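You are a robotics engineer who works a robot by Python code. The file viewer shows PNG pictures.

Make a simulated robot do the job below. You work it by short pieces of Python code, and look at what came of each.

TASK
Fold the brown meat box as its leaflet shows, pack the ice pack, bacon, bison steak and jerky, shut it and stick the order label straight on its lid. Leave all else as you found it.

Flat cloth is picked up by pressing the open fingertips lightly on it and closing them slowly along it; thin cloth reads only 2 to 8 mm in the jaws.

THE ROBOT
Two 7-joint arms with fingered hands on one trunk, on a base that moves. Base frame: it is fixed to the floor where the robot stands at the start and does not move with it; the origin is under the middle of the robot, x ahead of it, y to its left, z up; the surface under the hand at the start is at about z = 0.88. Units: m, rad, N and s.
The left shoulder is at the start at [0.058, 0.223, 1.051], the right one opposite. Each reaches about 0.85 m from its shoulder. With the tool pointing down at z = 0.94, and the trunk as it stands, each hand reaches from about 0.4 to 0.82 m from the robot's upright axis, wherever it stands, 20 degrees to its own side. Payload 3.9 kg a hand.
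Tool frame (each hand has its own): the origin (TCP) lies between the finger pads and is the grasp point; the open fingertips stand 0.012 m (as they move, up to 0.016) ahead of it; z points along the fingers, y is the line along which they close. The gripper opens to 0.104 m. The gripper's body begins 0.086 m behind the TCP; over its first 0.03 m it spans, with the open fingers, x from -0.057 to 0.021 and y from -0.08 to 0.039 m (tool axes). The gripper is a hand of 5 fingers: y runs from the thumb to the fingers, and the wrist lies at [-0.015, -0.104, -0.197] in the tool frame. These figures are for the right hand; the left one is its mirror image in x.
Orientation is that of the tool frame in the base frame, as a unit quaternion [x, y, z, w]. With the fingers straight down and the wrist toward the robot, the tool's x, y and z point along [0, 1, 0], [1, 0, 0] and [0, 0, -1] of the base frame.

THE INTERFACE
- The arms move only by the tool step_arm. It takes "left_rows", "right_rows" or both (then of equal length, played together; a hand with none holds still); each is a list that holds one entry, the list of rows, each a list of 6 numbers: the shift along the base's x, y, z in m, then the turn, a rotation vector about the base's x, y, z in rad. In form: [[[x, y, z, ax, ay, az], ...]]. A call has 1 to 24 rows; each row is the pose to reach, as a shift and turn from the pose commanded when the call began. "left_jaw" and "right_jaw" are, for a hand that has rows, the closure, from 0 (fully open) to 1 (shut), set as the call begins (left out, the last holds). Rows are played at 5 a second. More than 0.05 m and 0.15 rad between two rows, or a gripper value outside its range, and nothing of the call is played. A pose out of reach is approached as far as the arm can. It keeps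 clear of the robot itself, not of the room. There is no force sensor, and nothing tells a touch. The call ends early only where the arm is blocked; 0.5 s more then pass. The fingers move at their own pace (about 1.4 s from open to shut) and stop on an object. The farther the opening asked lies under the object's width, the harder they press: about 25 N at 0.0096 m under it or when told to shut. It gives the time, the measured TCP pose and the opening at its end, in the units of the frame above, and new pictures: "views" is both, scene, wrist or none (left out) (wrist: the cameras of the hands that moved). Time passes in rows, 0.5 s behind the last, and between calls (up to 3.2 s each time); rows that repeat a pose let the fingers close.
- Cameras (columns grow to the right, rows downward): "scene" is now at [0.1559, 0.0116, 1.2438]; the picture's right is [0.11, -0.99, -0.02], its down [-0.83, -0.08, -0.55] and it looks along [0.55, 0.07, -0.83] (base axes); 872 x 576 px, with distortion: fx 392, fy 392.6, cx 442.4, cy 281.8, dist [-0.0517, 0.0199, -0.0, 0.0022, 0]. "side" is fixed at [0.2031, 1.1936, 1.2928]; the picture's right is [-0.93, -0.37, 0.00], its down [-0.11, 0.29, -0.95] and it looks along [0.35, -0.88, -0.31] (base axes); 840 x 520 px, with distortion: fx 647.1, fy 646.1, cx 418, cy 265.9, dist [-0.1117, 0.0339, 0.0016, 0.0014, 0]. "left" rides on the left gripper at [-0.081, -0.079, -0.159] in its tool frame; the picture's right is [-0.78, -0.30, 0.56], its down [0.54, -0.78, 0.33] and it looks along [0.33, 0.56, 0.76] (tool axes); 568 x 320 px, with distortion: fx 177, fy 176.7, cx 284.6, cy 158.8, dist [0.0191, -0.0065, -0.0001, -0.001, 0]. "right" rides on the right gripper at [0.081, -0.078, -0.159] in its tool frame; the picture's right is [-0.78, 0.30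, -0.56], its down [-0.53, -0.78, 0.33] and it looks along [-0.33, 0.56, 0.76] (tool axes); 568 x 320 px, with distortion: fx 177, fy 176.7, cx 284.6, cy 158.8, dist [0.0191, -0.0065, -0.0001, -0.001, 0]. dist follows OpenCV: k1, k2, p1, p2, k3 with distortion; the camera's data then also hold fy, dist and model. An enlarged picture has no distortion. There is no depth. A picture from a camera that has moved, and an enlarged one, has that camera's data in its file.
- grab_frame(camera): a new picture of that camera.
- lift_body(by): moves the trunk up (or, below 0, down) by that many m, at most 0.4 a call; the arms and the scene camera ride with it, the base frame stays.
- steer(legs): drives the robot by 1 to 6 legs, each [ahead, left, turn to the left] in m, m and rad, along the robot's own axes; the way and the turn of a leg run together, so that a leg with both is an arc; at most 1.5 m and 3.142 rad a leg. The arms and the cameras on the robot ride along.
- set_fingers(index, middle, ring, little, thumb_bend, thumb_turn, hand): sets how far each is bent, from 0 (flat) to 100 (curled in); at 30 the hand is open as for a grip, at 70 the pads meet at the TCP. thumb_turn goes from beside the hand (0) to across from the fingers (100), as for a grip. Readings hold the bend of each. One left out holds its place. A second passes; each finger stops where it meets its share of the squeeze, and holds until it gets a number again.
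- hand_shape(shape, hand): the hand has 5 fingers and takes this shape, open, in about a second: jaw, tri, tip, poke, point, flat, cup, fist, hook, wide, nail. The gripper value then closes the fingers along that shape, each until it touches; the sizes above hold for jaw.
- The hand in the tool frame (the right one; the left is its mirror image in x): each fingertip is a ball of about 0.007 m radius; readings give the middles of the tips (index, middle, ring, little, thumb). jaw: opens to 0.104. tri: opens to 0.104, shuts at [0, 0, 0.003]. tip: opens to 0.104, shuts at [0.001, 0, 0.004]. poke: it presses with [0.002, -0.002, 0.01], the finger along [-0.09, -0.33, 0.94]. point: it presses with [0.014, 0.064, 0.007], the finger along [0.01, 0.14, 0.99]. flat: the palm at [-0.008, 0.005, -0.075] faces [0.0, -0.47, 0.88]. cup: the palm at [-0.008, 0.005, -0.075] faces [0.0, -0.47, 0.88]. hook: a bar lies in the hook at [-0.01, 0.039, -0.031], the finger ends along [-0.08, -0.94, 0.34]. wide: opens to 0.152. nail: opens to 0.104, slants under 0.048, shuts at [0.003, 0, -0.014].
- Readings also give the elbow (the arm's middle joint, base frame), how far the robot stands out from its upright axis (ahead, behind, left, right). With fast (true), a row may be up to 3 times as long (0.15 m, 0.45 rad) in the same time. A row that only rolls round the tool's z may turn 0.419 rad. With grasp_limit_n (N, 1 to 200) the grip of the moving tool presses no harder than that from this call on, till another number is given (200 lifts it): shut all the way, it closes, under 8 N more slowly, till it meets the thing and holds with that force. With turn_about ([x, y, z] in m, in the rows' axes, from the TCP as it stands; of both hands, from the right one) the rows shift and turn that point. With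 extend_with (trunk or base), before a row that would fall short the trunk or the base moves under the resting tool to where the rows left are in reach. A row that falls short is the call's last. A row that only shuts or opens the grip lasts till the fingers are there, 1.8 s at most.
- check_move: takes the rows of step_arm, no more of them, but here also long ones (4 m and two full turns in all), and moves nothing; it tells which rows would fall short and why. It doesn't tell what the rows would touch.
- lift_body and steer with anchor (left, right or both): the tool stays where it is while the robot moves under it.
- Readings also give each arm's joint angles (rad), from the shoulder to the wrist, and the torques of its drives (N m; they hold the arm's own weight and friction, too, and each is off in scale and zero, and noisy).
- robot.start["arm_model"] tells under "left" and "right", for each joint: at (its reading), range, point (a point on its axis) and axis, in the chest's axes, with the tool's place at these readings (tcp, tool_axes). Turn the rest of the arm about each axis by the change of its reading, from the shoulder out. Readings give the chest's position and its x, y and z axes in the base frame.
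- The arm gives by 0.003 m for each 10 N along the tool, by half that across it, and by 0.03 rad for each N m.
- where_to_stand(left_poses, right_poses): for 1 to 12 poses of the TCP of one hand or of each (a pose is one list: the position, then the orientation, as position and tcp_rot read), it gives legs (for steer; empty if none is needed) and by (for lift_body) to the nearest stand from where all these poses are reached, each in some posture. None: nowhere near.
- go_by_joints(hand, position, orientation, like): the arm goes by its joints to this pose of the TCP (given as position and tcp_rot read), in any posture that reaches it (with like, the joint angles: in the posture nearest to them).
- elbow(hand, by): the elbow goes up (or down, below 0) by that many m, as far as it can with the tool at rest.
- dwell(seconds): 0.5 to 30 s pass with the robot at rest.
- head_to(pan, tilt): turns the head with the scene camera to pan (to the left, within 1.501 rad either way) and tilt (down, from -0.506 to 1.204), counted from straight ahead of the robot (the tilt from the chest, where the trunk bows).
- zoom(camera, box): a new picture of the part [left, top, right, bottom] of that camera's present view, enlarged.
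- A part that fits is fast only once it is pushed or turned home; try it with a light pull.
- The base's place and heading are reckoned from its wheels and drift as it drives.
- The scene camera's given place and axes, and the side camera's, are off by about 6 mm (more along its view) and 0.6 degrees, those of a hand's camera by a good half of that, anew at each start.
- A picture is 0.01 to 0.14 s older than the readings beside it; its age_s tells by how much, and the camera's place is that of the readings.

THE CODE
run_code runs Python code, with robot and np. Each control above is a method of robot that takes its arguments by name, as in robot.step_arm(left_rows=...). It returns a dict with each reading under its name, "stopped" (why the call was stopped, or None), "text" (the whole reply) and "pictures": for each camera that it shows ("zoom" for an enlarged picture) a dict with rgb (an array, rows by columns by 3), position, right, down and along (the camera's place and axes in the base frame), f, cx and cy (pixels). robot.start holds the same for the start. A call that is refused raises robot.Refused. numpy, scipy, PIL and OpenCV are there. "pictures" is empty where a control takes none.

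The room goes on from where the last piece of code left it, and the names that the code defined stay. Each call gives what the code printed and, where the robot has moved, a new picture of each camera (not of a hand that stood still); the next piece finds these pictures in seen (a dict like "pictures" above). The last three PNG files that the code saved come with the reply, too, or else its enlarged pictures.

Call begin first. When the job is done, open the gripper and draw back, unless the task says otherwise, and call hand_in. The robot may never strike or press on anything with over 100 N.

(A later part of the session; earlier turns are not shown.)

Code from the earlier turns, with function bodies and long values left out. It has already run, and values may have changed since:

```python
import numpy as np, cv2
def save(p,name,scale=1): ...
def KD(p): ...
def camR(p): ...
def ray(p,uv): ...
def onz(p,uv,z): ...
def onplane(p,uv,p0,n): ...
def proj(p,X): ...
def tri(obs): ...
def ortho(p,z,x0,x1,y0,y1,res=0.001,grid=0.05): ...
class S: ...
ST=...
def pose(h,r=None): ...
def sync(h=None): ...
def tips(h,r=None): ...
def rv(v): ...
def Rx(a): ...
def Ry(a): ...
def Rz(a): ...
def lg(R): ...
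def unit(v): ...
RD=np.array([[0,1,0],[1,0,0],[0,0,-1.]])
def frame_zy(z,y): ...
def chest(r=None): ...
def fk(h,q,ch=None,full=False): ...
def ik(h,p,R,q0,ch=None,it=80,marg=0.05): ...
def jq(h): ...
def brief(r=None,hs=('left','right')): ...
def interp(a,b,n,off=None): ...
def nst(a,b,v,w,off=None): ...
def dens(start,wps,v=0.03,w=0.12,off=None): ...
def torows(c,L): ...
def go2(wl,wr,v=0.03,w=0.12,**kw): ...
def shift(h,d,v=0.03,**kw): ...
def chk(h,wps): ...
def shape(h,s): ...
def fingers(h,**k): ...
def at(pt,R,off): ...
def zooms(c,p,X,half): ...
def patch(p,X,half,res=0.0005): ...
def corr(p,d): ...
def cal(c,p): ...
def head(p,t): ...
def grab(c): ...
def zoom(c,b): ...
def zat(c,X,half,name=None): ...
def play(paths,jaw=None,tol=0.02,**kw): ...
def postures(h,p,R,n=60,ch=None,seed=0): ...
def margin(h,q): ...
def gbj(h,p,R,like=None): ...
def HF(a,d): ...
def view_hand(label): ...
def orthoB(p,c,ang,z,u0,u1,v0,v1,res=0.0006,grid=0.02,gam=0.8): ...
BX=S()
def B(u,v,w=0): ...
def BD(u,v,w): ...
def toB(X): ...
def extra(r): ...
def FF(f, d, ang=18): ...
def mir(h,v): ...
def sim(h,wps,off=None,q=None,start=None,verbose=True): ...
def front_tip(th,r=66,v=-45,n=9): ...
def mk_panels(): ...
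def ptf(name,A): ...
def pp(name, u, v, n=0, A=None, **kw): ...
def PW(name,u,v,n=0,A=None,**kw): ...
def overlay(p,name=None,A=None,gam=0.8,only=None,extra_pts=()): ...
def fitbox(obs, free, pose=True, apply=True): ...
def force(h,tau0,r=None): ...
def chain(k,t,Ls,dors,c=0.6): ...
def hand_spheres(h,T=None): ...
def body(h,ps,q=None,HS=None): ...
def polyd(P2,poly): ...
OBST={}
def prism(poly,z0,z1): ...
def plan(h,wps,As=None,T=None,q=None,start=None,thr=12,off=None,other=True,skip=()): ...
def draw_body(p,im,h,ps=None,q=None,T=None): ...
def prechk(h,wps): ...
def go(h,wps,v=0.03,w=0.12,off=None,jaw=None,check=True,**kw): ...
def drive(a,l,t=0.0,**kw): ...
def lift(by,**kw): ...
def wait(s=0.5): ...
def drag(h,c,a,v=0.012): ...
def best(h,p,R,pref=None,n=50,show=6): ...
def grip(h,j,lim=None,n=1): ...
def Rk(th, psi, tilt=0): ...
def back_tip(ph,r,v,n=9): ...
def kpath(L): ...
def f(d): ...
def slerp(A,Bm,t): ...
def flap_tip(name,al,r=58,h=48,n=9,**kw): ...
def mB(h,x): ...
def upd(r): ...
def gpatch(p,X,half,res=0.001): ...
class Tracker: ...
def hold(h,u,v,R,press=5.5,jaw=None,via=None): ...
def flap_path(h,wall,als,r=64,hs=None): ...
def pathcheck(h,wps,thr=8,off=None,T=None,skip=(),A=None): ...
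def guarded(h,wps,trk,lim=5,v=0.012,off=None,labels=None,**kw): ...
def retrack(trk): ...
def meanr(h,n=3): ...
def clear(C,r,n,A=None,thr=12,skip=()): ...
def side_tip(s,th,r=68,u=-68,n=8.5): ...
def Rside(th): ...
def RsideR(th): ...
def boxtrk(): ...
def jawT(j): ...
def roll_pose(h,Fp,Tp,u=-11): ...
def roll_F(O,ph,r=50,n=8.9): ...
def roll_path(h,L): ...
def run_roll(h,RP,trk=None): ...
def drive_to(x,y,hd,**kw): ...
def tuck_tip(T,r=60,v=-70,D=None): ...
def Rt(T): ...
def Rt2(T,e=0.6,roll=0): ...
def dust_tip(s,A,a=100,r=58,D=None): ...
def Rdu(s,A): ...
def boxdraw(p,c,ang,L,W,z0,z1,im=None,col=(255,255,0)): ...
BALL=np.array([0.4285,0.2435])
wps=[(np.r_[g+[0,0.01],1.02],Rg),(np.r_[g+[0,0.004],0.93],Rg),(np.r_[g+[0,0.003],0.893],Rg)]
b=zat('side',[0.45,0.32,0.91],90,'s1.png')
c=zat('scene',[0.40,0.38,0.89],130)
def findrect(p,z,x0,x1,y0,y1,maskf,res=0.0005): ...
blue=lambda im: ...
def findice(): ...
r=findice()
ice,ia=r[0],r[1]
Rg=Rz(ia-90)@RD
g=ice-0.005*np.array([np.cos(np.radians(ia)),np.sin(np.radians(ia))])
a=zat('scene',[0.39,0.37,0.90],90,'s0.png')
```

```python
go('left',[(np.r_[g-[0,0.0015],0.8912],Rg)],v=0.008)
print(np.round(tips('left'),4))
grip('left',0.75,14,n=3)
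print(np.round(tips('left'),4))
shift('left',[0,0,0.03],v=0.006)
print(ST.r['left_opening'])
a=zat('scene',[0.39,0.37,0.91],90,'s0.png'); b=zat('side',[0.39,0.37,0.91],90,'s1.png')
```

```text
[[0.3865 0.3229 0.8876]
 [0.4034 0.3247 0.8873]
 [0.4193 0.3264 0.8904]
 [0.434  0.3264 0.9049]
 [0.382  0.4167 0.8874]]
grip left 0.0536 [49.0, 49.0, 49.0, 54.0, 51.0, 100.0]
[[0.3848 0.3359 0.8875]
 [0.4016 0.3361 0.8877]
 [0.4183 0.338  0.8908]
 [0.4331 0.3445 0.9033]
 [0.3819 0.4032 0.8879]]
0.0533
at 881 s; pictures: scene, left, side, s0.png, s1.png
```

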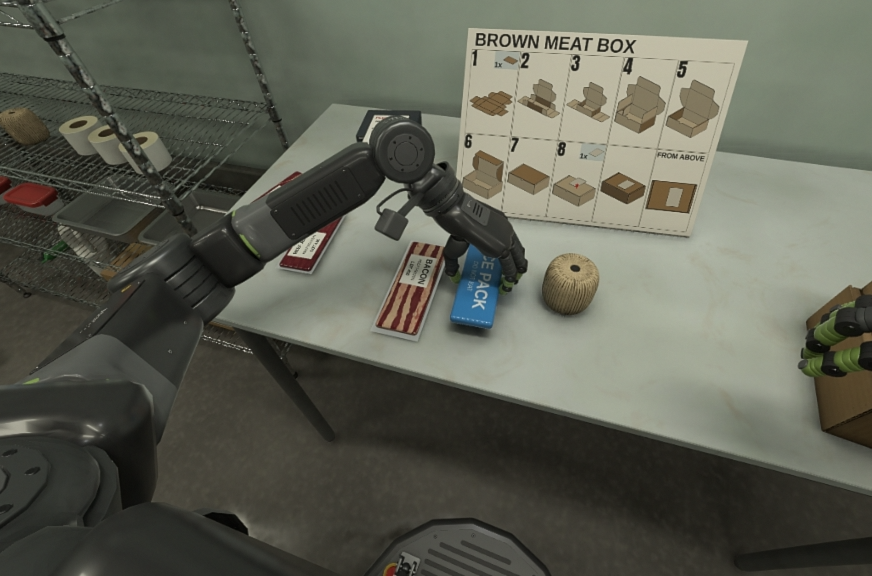

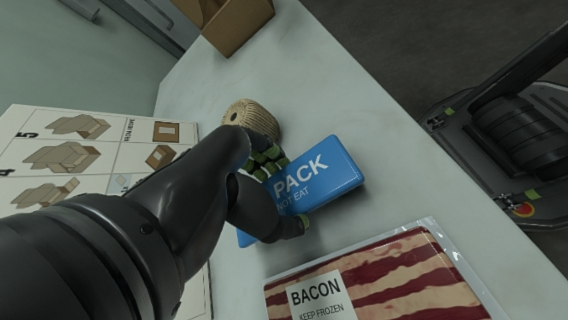

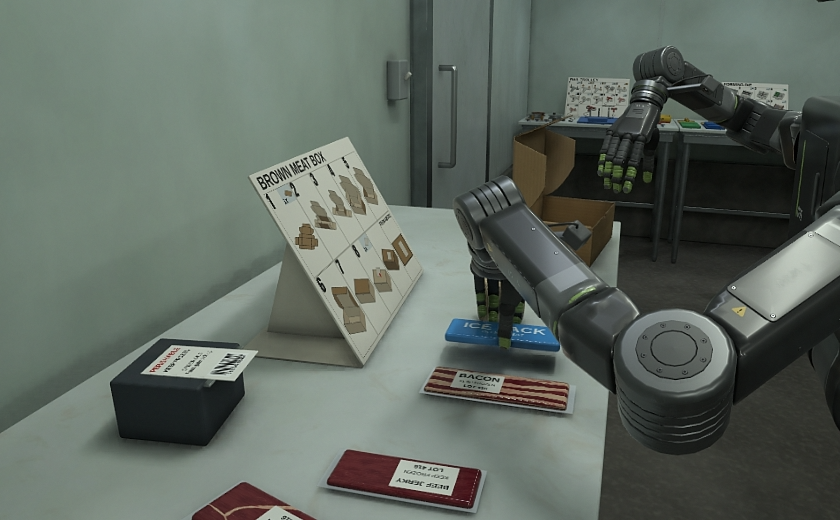

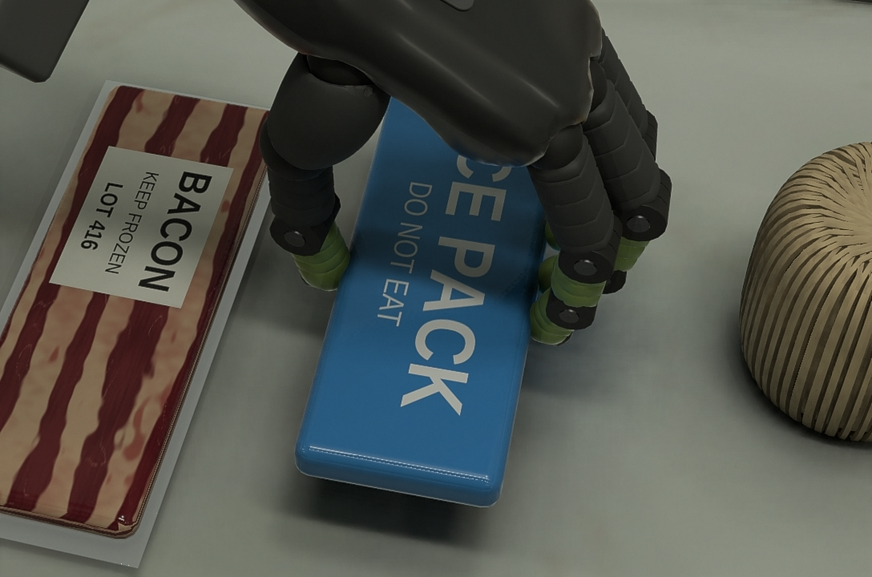

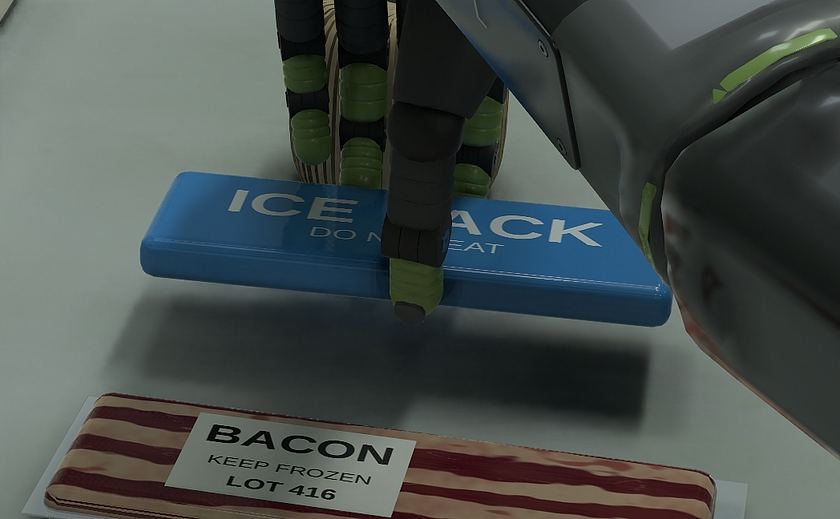

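```python
shift('left',[0,0,0.115],v=0.02)
c=ST.cmd['right']; go('right',[(c[0]+np.array([-0.02,-0.13,0.03]),c[1])])
drive_to(-0.13,-0.12,0.0)
p=head(-0.1,0.85)
overlay(p,'s0.png'); brief()
Rp=Rz(BX.a)@RD
def place_path(w,u=5,v=0):
    return [(B(-75,190,150),slerp(ST.cmd['left'][1],Rp,0.5)),(B(-65,110,135),Rp),(B(-55,v,125),Rp),(B(u-15,v,105),Rp),(B(u,v,70),Rp),(B(u,v,w),Rp)]
wps=place_path(12)
plan('left',wps,thr=12)
print(chk('left',wps)[:200])
```

```text
drive None [-0.1281, -0.0974, -0.005] []
left p [0.3235 0.0206 1.0356] err mm [ 1.7 -0.1 -0.7] deg [0. 0. 0.] open 0.0533 q [ 1.21  0.68 -0.81  1.74  1.66 -1.54 -0.5 ] elb [0.14 0.32 1.08]
right p [ 0.1631 -0.4728  1.1126] err mm [0.9 1.3 1.3] deg [0. 0. 0.] open 0.1039 q [ 1.27  1.67 -0.8   1.96  2.28 -1.53 -0.84] elb [-0.12 -0.65  1.19]
0 [ 1.3  0.6 -0.9  1.9  1.2 -1.5  0.4] m0.51   
1 [ 1.3  0.3 -1.1  1.9  0.7 -1.8  1.2] m0.19   
2 [ 1.4 -0.  -1.2  1.6  0.7 -1.8  1.3] m0.19   
3 [ 1.4 -0.  -1.2  1.4  0.6 -1.6  1.2] m0.29   
4 [ 1.3 -0.1 -1.3  1.3  0.6 -1.6  1.2] m0.35   
5 [ 1.2 -0.  -1.3  1.3  0.5 -1.5  1.2] m0.35  floor:idxT 1,midT 1,thT 2  table:idxT 4,midT 4,thT 5 
every row is in reach | left fingertips at the last pose, as now bent (base frame): [[0.439, -0.228, 0.89], [0.442, -0.211, 0.89], [0.443, -0.194, 0.893], [0.439, -0.179, 0.906], [0.371, -0.217, 0.891
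at 889 s; pictures: scene, right, left, side, s0.png
```

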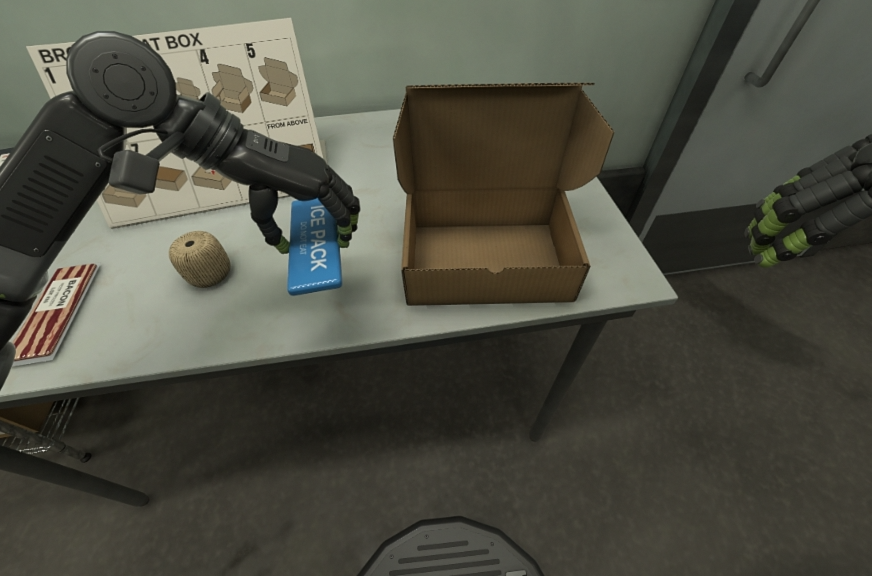

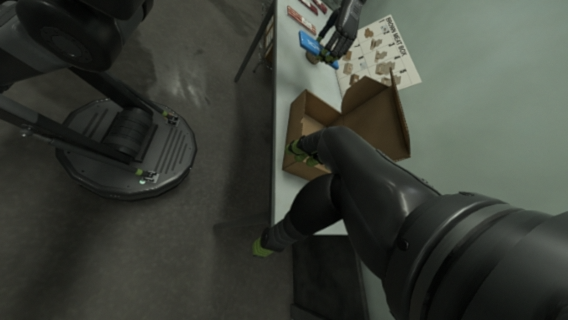

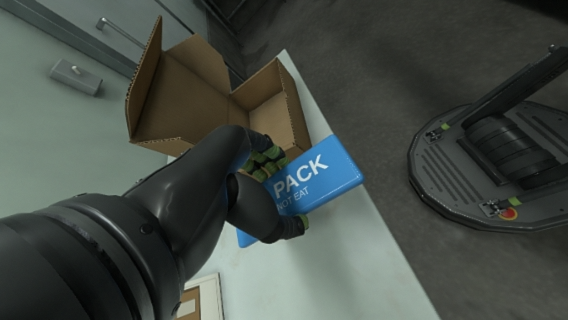

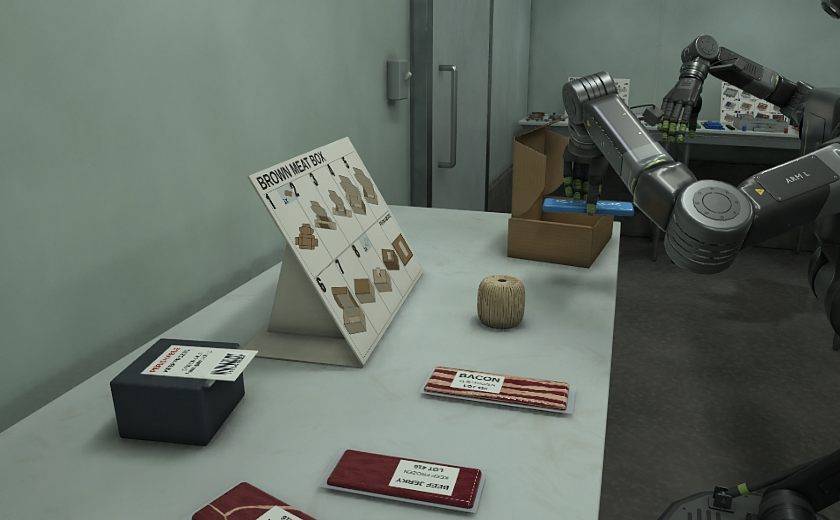

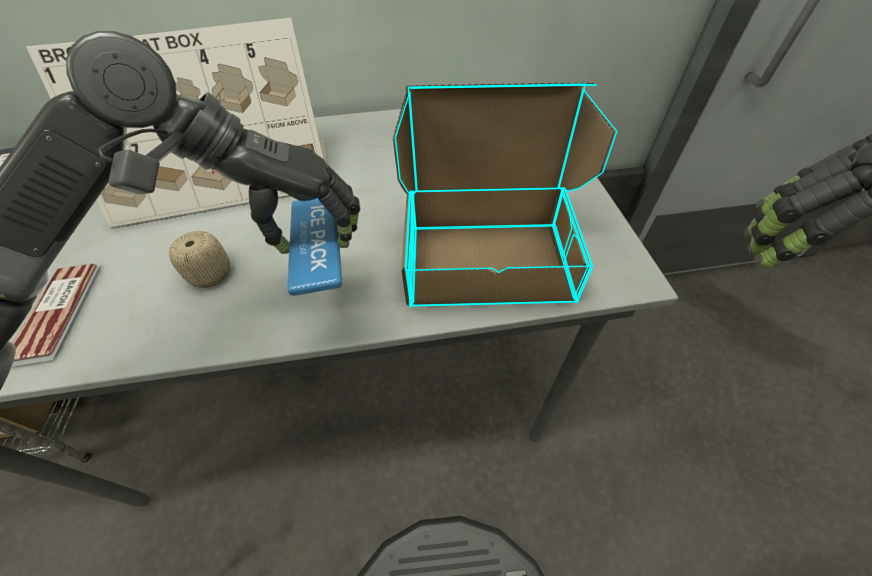

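```python
def refit(p,pts): fitbox([(p,k,u,v,uv) for (k,u,v),uv in zip([('F',-170,126),('F',-170,-126),('floor',-86.5,129),('floor',-86.5,-129),('K',169,118),('K',169,-118)],pts) if uv is not None],[])
refit(p,[(403,268),(588,265),(407,305),(575,302),(410,191),(561,188)])
Rp=Rz(BX.a)@RD
wps=place_path(20,u=8,v=-5)
go('left',wps[:-2],v=0.025,w=0.1)
p=grab('scene'); overlay(p,'s0.png')
print(ST.r['left_opening'])
```

```text
fit {} [ 0.4008 -0.2166  0.8825] -5.03 res [1.9 1.6 1.  0.5 7.1 6.4]
0.0533
at 894 s; pictures: scene, left, side, s0.png
```

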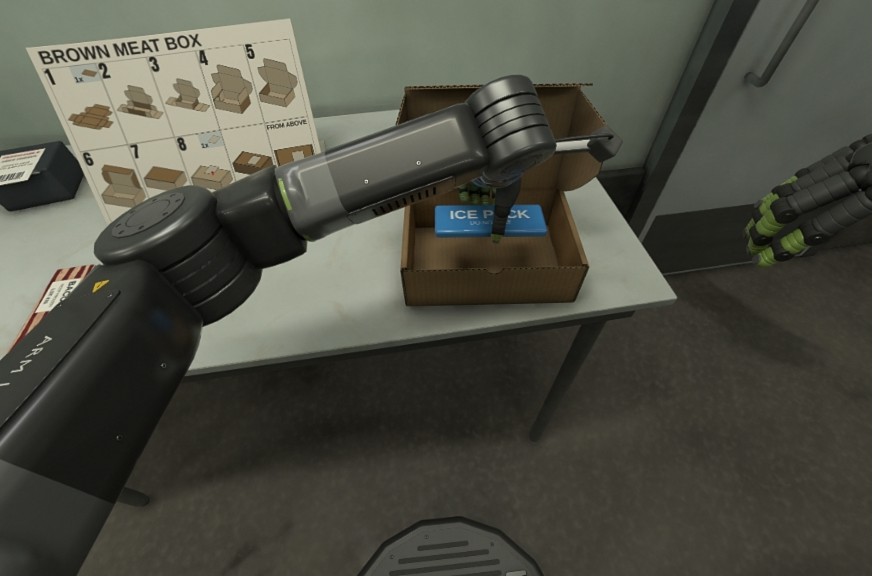

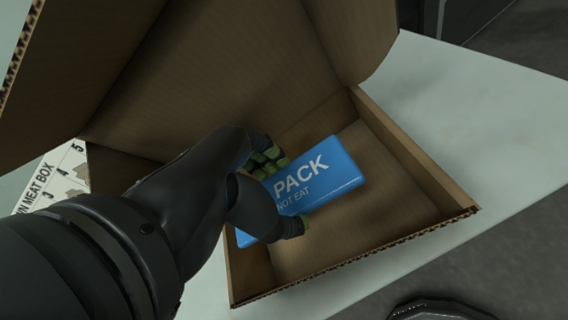

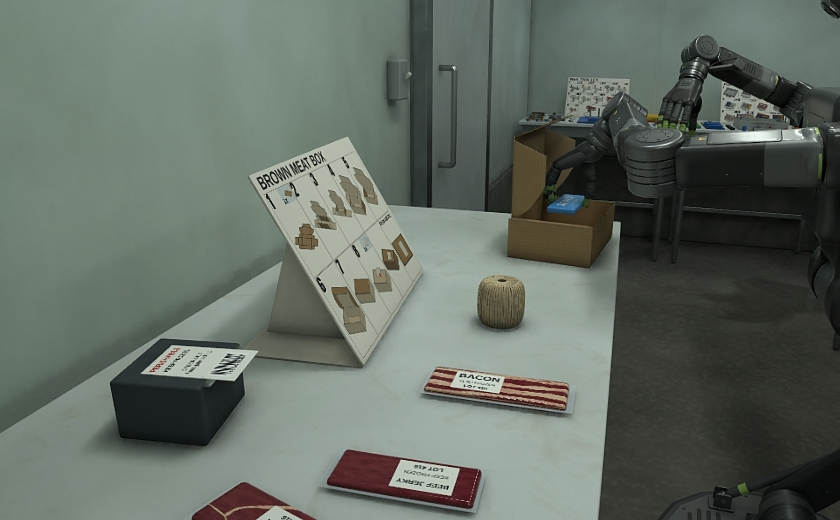

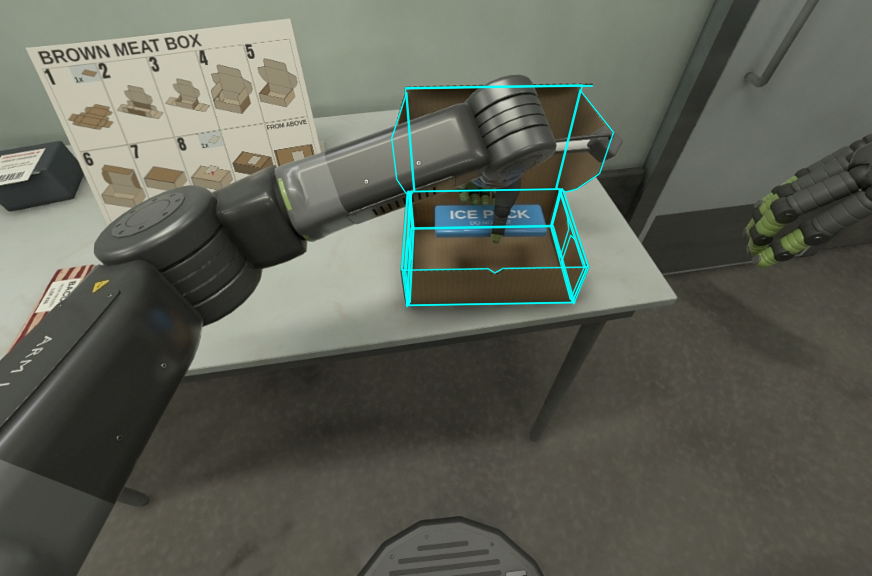

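```python
go('left',wps[-2:],v=0.015)
go('left',[(B(8,-5,11.5),Rp)],v=0.005)
brief(hs=['left'])
grip('left',0.3,n=3)
def leave(u=8,v=-5):
    RL2=Rz(-85)@RD
    go('left',[(B(u,v,60),Rp),(B(u-15,v,110),Rp),(B(-55,v,130),Rp),(B(-65,110,140),Rp),(B(-75,190,150),slerp(RL2,Rp,0.5)),(np.array([0.32,0.03,1.04]),RL2)],v=0.03)
leave()
p=grab('scene'); overlay(p,'s0.png',only=['x'])
```

```text
left p [ 0.4088 -0.2239  0.8936] err mm [ 0.4 -1.6 -0.4] deg [-0.  -0.2 -0.2] open 0.0532 q [ 1.41 -0.03 -1.56  1.3   0.74 -1.34  1.33] elb [0.21 0.09 1.11]
grip left 0.0644 [46.0, 45.0, 42.0, 42.0, 45.0, 99.0]
at 904 s; pictures: scene, left, side, s0.png
```

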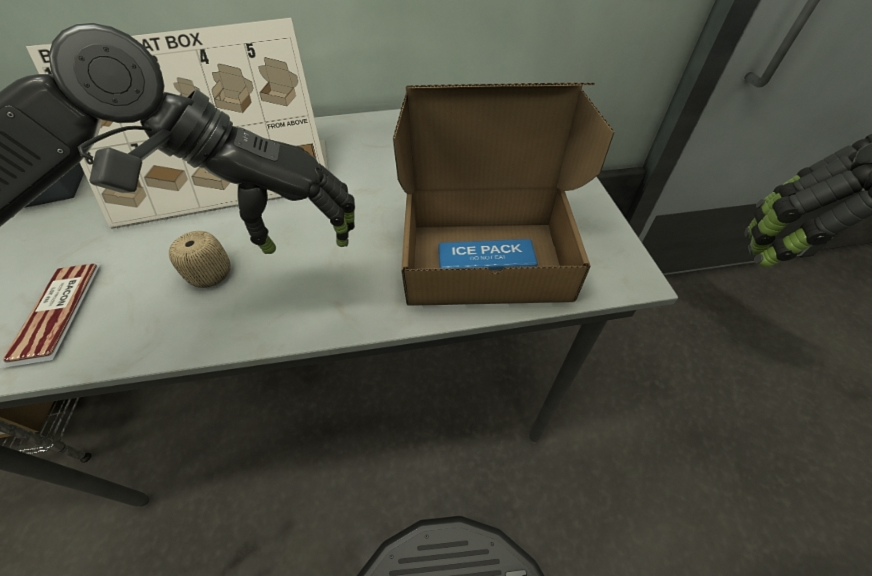

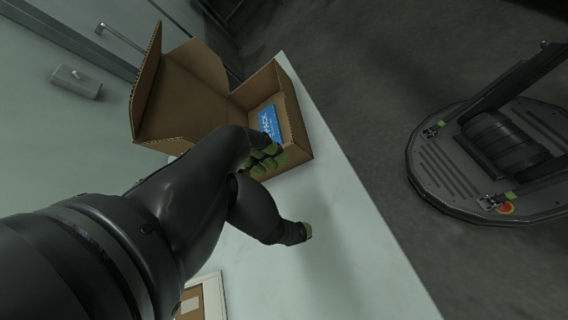

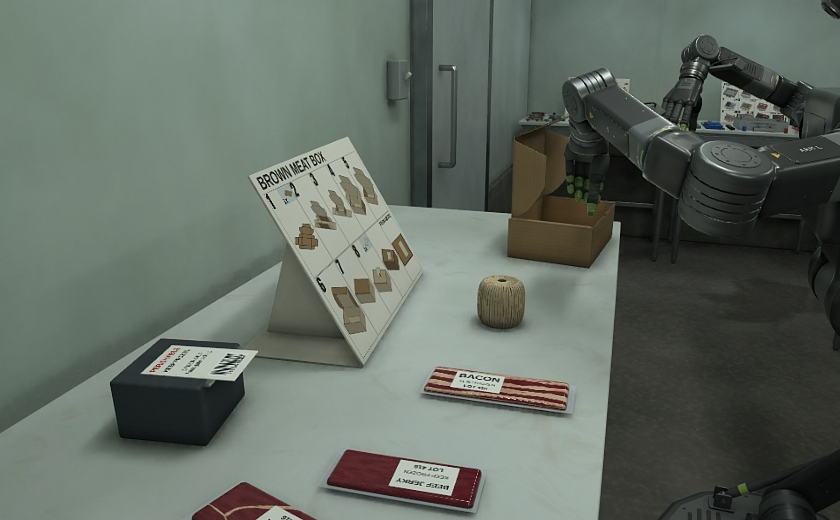

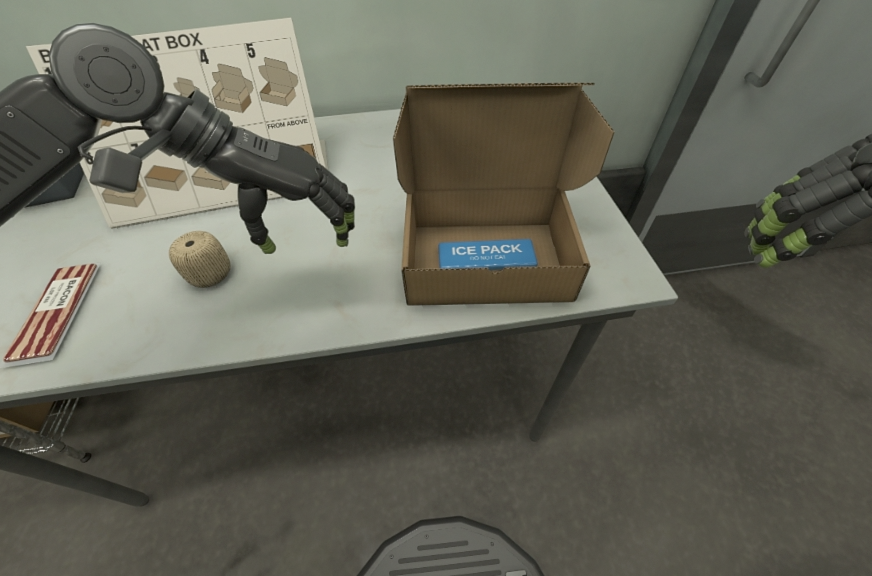

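```python
shift('left',[-0.02,0.16,0.03])
drive_to(-0.10,0.40,0.0)
p=head(0.2,0.85)
a=zat('scene',[0.372,0.47,0.885],90,'s0.png'); b=zat('side',[0.372,0.47,0.885],90,'s1.png')
```

```text
drive None [-0.1038, 0.394, -0.003] []
at 910 s; pictures: scene, right, left, side, s0.png, s1.png
```

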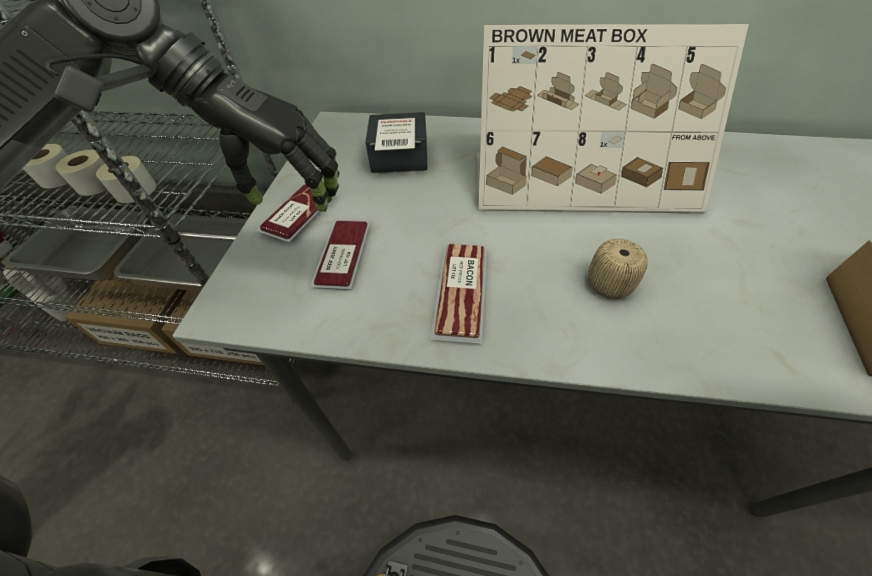

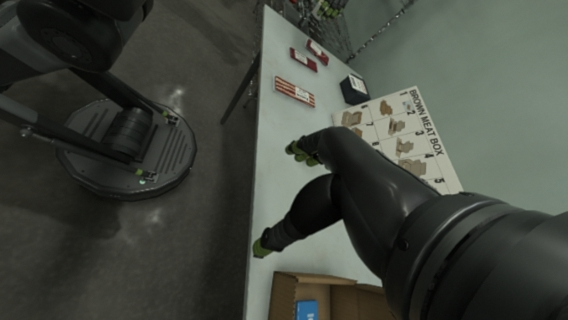

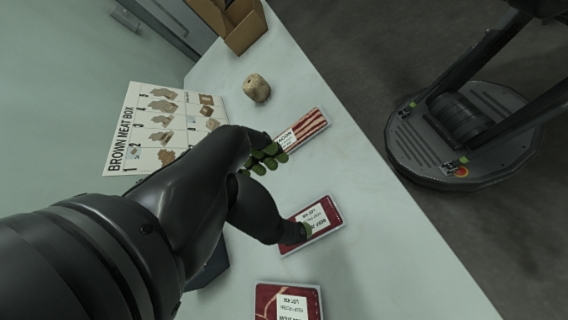

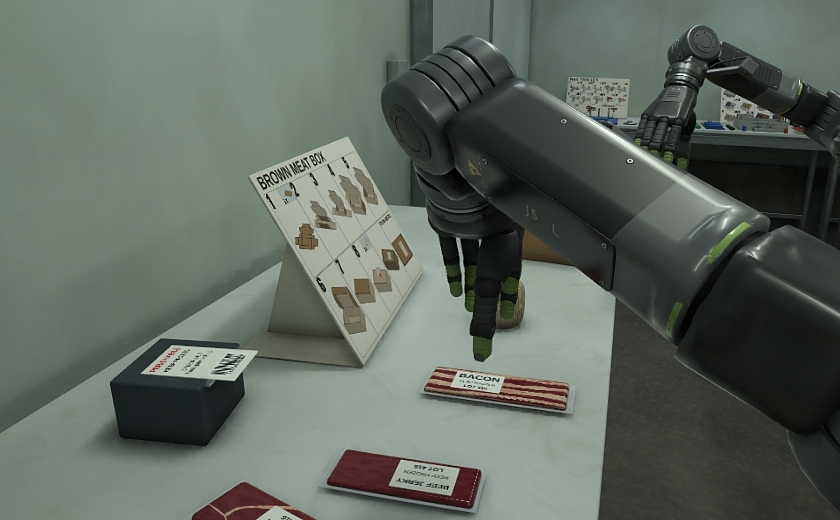

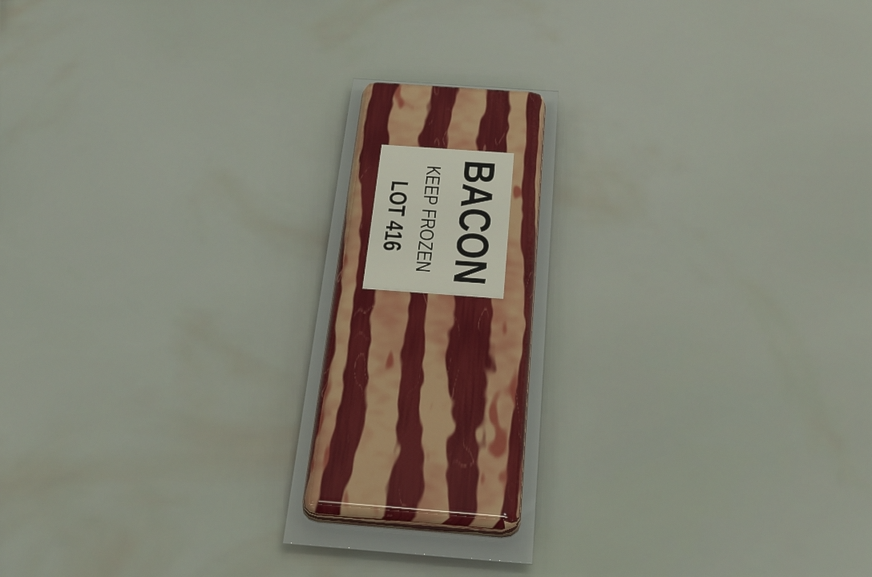

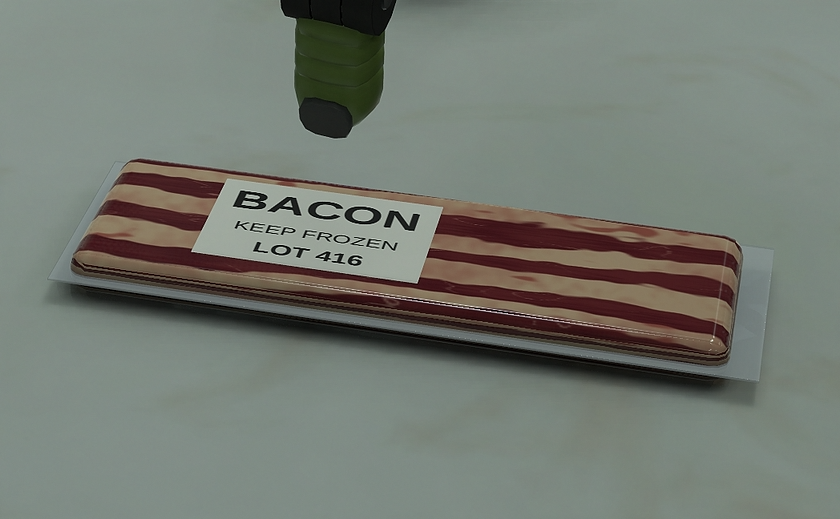

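```python
def tris(a,b,prs):
    out=[]
    for ua,ub in prs:
        X,r=tri([(a,ua),(b,ub)]); print(np.round(X,4),round(r[0],4),' scene only',np.round(onz(a,ua,X[2])[:2],4)); out.append(X)
    return np.array(out)
L=tris(a,b,[((381,145),(191,251)),((514,153),(226,179)),((503,299),(442,207)),((362,288),(417,283))])
Fq=tris(a,b,[((352,79),(48,279)),((559,91),(115,161)),((532,563),(773,249)),((284,543),(760,381))])
def rectfrom(a,uvs,z):
    P=np.array([onz(a,u,z) for u in uvs])[:,:2]; e=(P[0]+P[1]-P[2]-P[3])/2
    return P.mean(0),np.degrees(np.arctan2(e[1],e[0])),np.linalg.norm(e),np.linalg.norm((P[0]+P[3]-P[1]-P[2])/2)
print(rectfrom(a,[(352,79),(559,91),(532,563),(284,543)],Fq[:,2].mean()))
```

```text
[0.4279 0.4998 0.8907] 0.001  scene only [0.4266 0.4998]
[0.4325 0.4546 0.8902] 0.0008  scene only [0.4314 0.4547]
[0.3696 0.4491 0.89  ] 0.0011  scene only [0.3682 0.4493]
[0.3654 0.4943 0.8904] 0.0009  scene only [0.3643 0.4944]
[0.4636 0.5172 0.8841] 0.0009  scene only [0.4625 0.5171]
[0.4707 0.4437 0.8839] 0.0008  scene only [0.4696 0.4437]
[0.2796 0.4272 0.8829] 0.0011  scene only [0.2784 0.4274]
[0.2726 0.4998 0.8832] 0.001  scene only [0.2715 0.4999]
(array([0.3706, 0.472 ]), np.float64(5.040473664111045), np.float64(0.19260286620668396), np.float64(0.07330411201498936))
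at 910 s; pictures: none, as the robot has not moved
```

```python
def hover(c,an,jaw,along=-0.005):
    global Rg,g
    Rg=Rz(an-90)@RD; g=np.array(c,float)+along*np.array([np.cos(np.radians(an)),np.sin(np.radians(an))])-np.array([0,0.0012])
    wps=[(np.r_[g,1.0],Rg),(np.r_[g,0.915],Rg)]
    plan('left',wps+[(np.r_[g,0.892],Rg)],T=jawT(jaw),thr=-2)
    go('left',wps[:1],jaw=jaw,grasp_limit_n=14); go('left',wps[1:],v=0.02); wait(1.0)
    print(np.round(tips('left'),4)[[0,1,4]],ST.r['left_opening'])
def take(lim=14,z=0.8908,up=0.03):
    go('left',[(np.r_[g,z],Rg)],v=0.008); print(np.round(tips('left'),4)[[0,1,4]])
    grip('left',0.8,lim,n=3); print(np.round(tips('left'),4)[[0,1,4]])
    shift('left',[0,0,up],v=0.006); print(ST.r['left_opening'])
bac=np.array([0.371,0.472])
hover(bac,5.0,0.17)
a=zat('scene',[0.372,0.47,0.885],90); save(boxdraw(a,bac,5.0,0.1926,0.0733,0.8835,0.8835),'s0.png')
```

```text
0 [ 1.4  0.7 -1.2  1.7  1.8 -1.2 -0.6] m0.51   
1 [ 1.3  0.7 -1.3  1.6  1.7 -1.1 -0.6] m0.81   
2 [ 1.2  0.7 -1.3  1.6  1.7 -1.1 -0.7] m0.89   
[[0.3635 0.419  0.9082]
 [0.3804 0.4213 0.9078]
 [0.3616 0.5214 0.9088]] 0.0857
at 915 s; pictures: scene, left, side, s0.png
```

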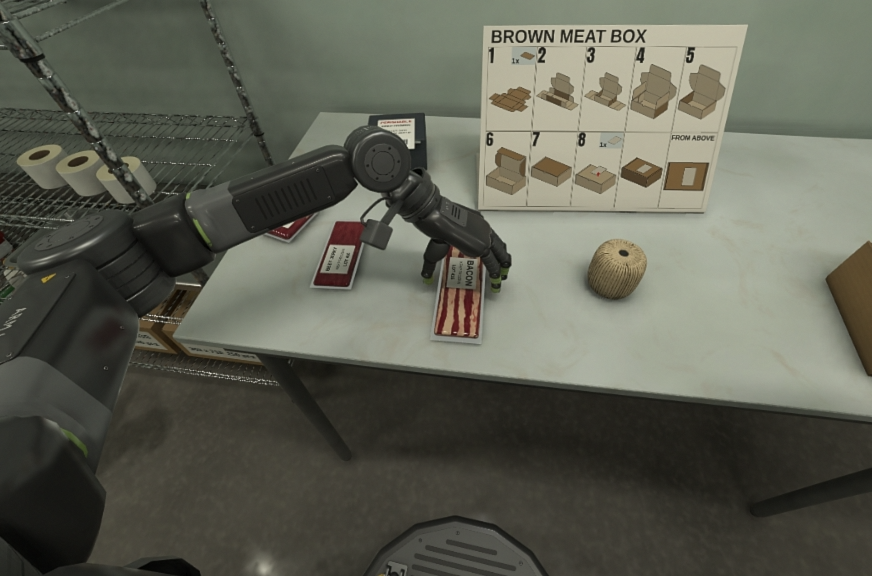

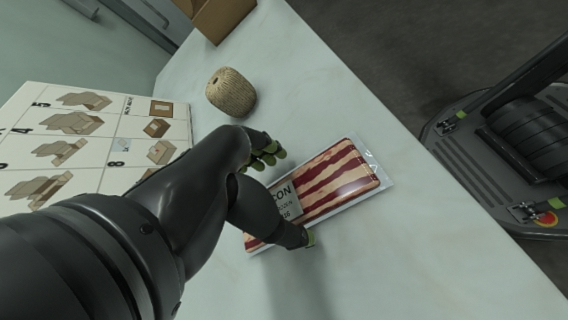

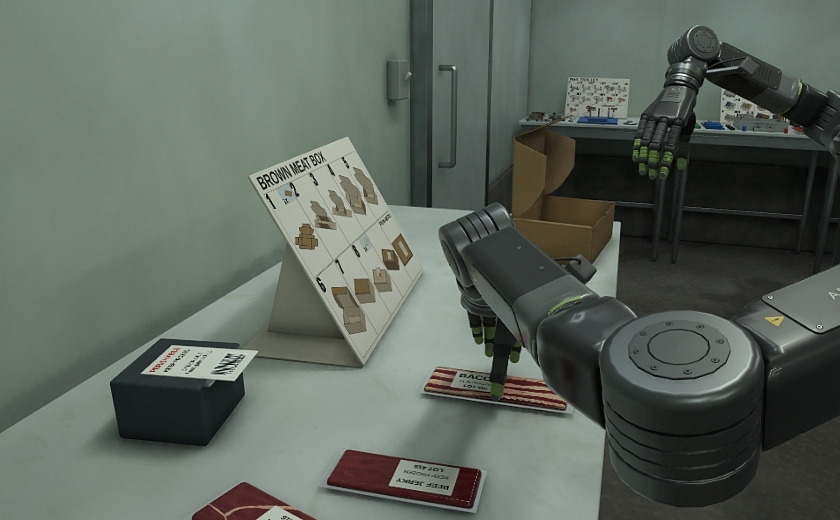

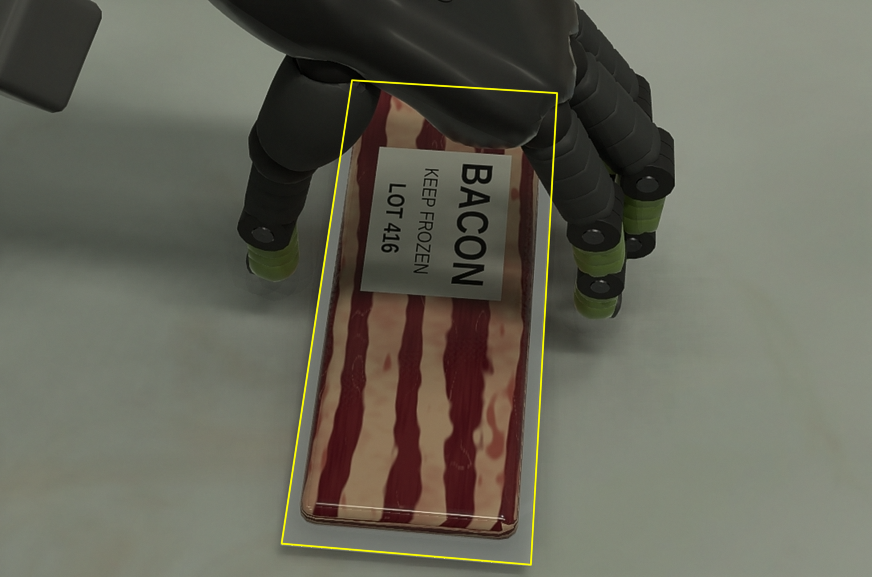

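```python
brief(hs=['left'])
g=g+np.array([0.002,0.001])
take(z=0.892)
a=zat('scene',[0.372,0.47,0.91],90,'s0.png'); b=zat('side',[0.372,0.47,0.91],90,'s1.png')
```

```text
left p [0.3654 0.4699 0.9121] err mm [-0.6 -0.5 -2.9] deg [-0.1 -0.  -0.2] open 0.0857 q [ 1.26  0.68 -1.28  1.65  1.68 -1.12 -0.63] elb [0.17 0.81 1.09]
[[0.3653 0.4216 0.8873]
 [0.3822 0.424  0.8869]
 [0.3632 0.524  0.8875]]
grip left 0.0599 [48.0, 48.0, 49.0, 52.0, 46.0, 99.0]
[[0.3647 0.4369 0.8879]
 [0.3811 0.4378 0.8881]
 [0.3644 0.5123 0.8892]]
0.0578
at 919 s; pictures: scene, left, side, s0.png, s1.png
```

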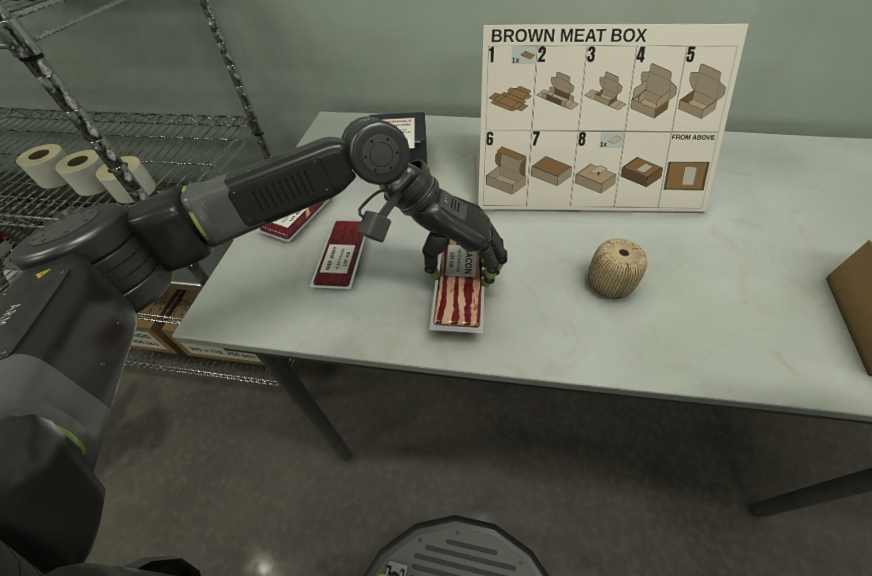

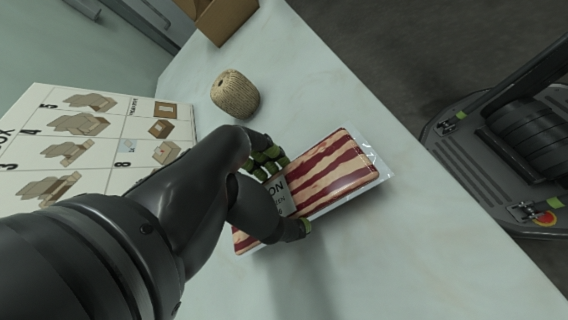

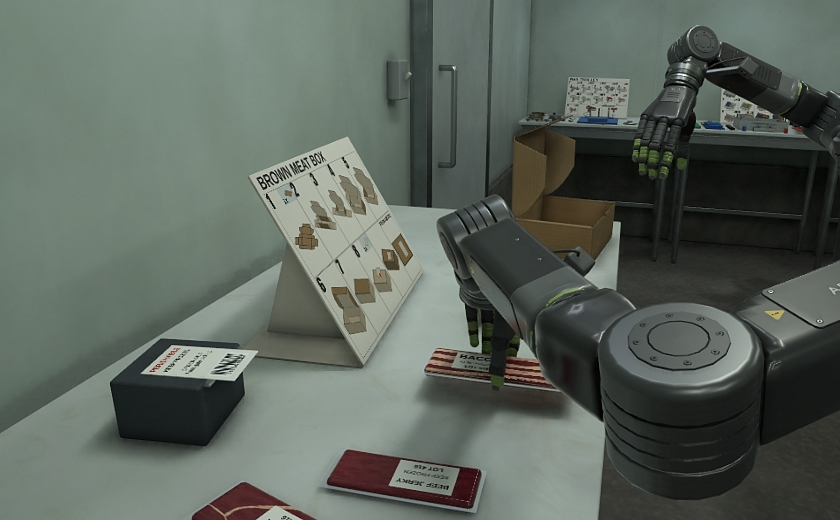

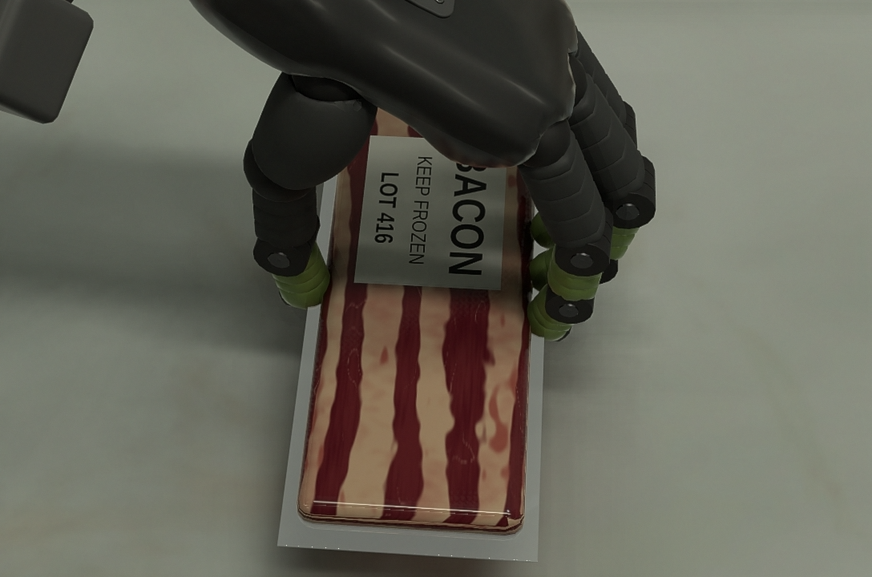

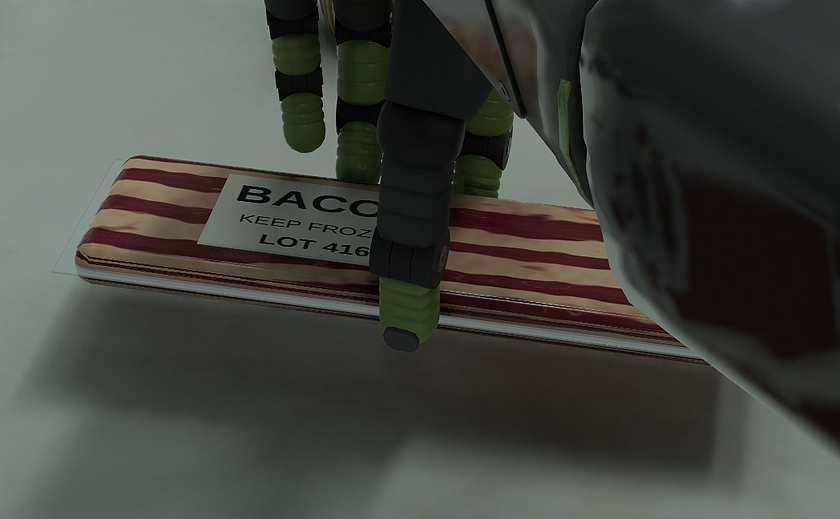

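```python
def tobox():
    bx,by,bh=ST.r['robot x, y, heading']; c=ST.cmd['left']
    go('left',[(np.r_[c[0][:2],1.0],c[1])],v=0.02)
    go('left',[(np.array([bx+0.455,by+0.15,1.035]),Rz(-85)@RD)],v=0.02,w=0.08)
    print('open',ST.r['left_opening'])
    drive_to(-0.13,-0.115,0.0)
    p=head(-0.1,0.85); overlay(p,'s0.png'); print('open',ST.r['left_opening']); return p
p=tobox()
```

```text
open 0.058
drive None [-0.1293, -0.1104, 0.0] []
open 0.058
at 927 s; pictures: scene, right, left, side, s0.png
```

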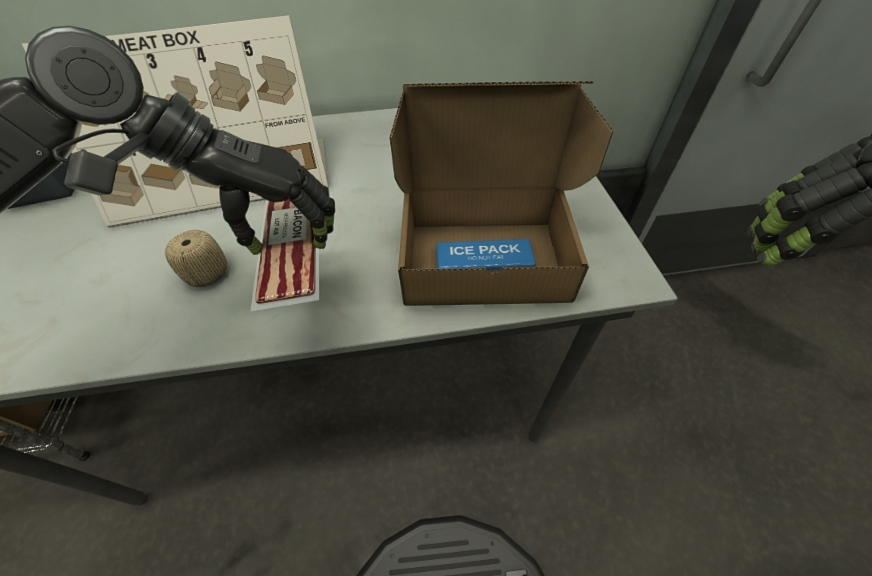

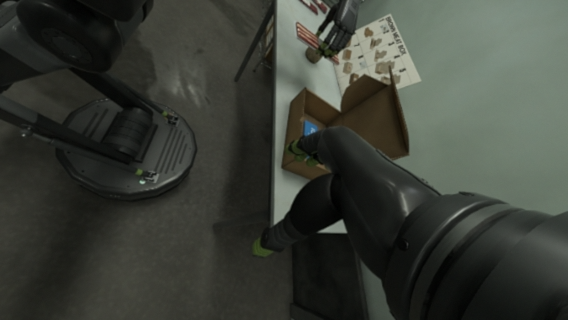

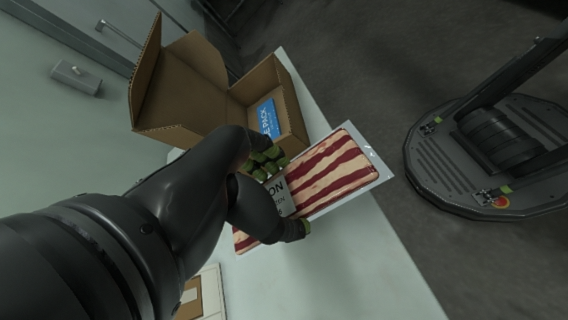

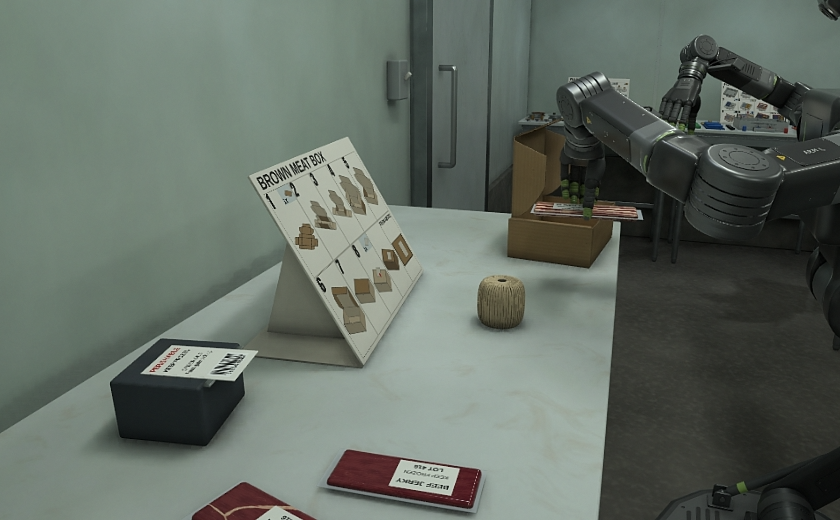

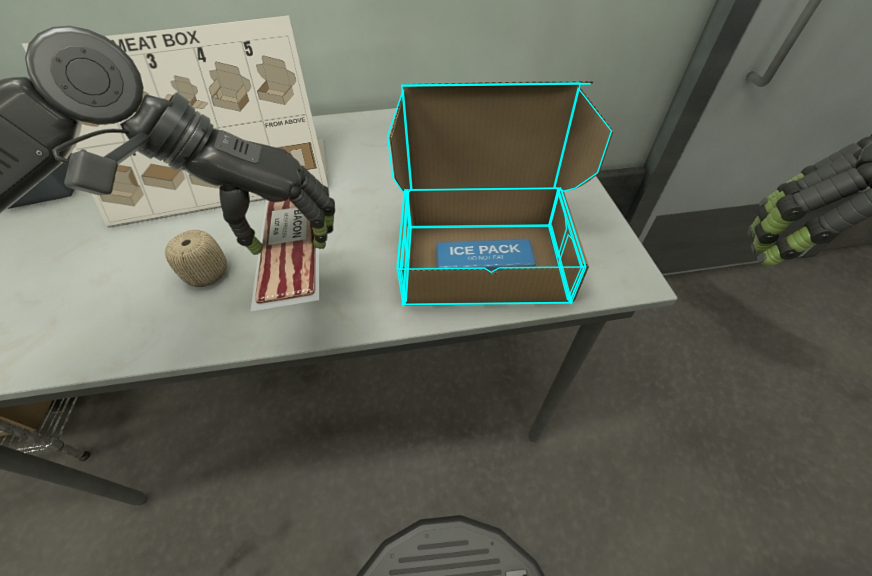

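```python
BX.c=BX.c+np.array([0.0005,-0.002,0])
Rp=Rz(BX.a)@RD
def place_path(w,u=5,v=0):
    return [(B(-80,215,150),slerp(ST.cmd['left'][1],Rp,0.5)),(B(-68,130,135),Rp),(B(-55,v,125),Rp),(B(u-15,v,105),Rp),(B(u,v,70),Rp),(B(u,v,w),Rp)]
wps=place_path(40,u=8,v=-4)
go('left',wps[:-2],v=0.025,w=0.1); go('left',wps[-2:],v=0.015)
print(ST.r['left_opening'])
l=grab('left'); save(l,'s1.png',2)
a=zat('scene',B(0,0,40),110,'s0.png')
```

```text
0.0582
at 934 s; pictures: scene, left, side, s1.png, s0.png
```

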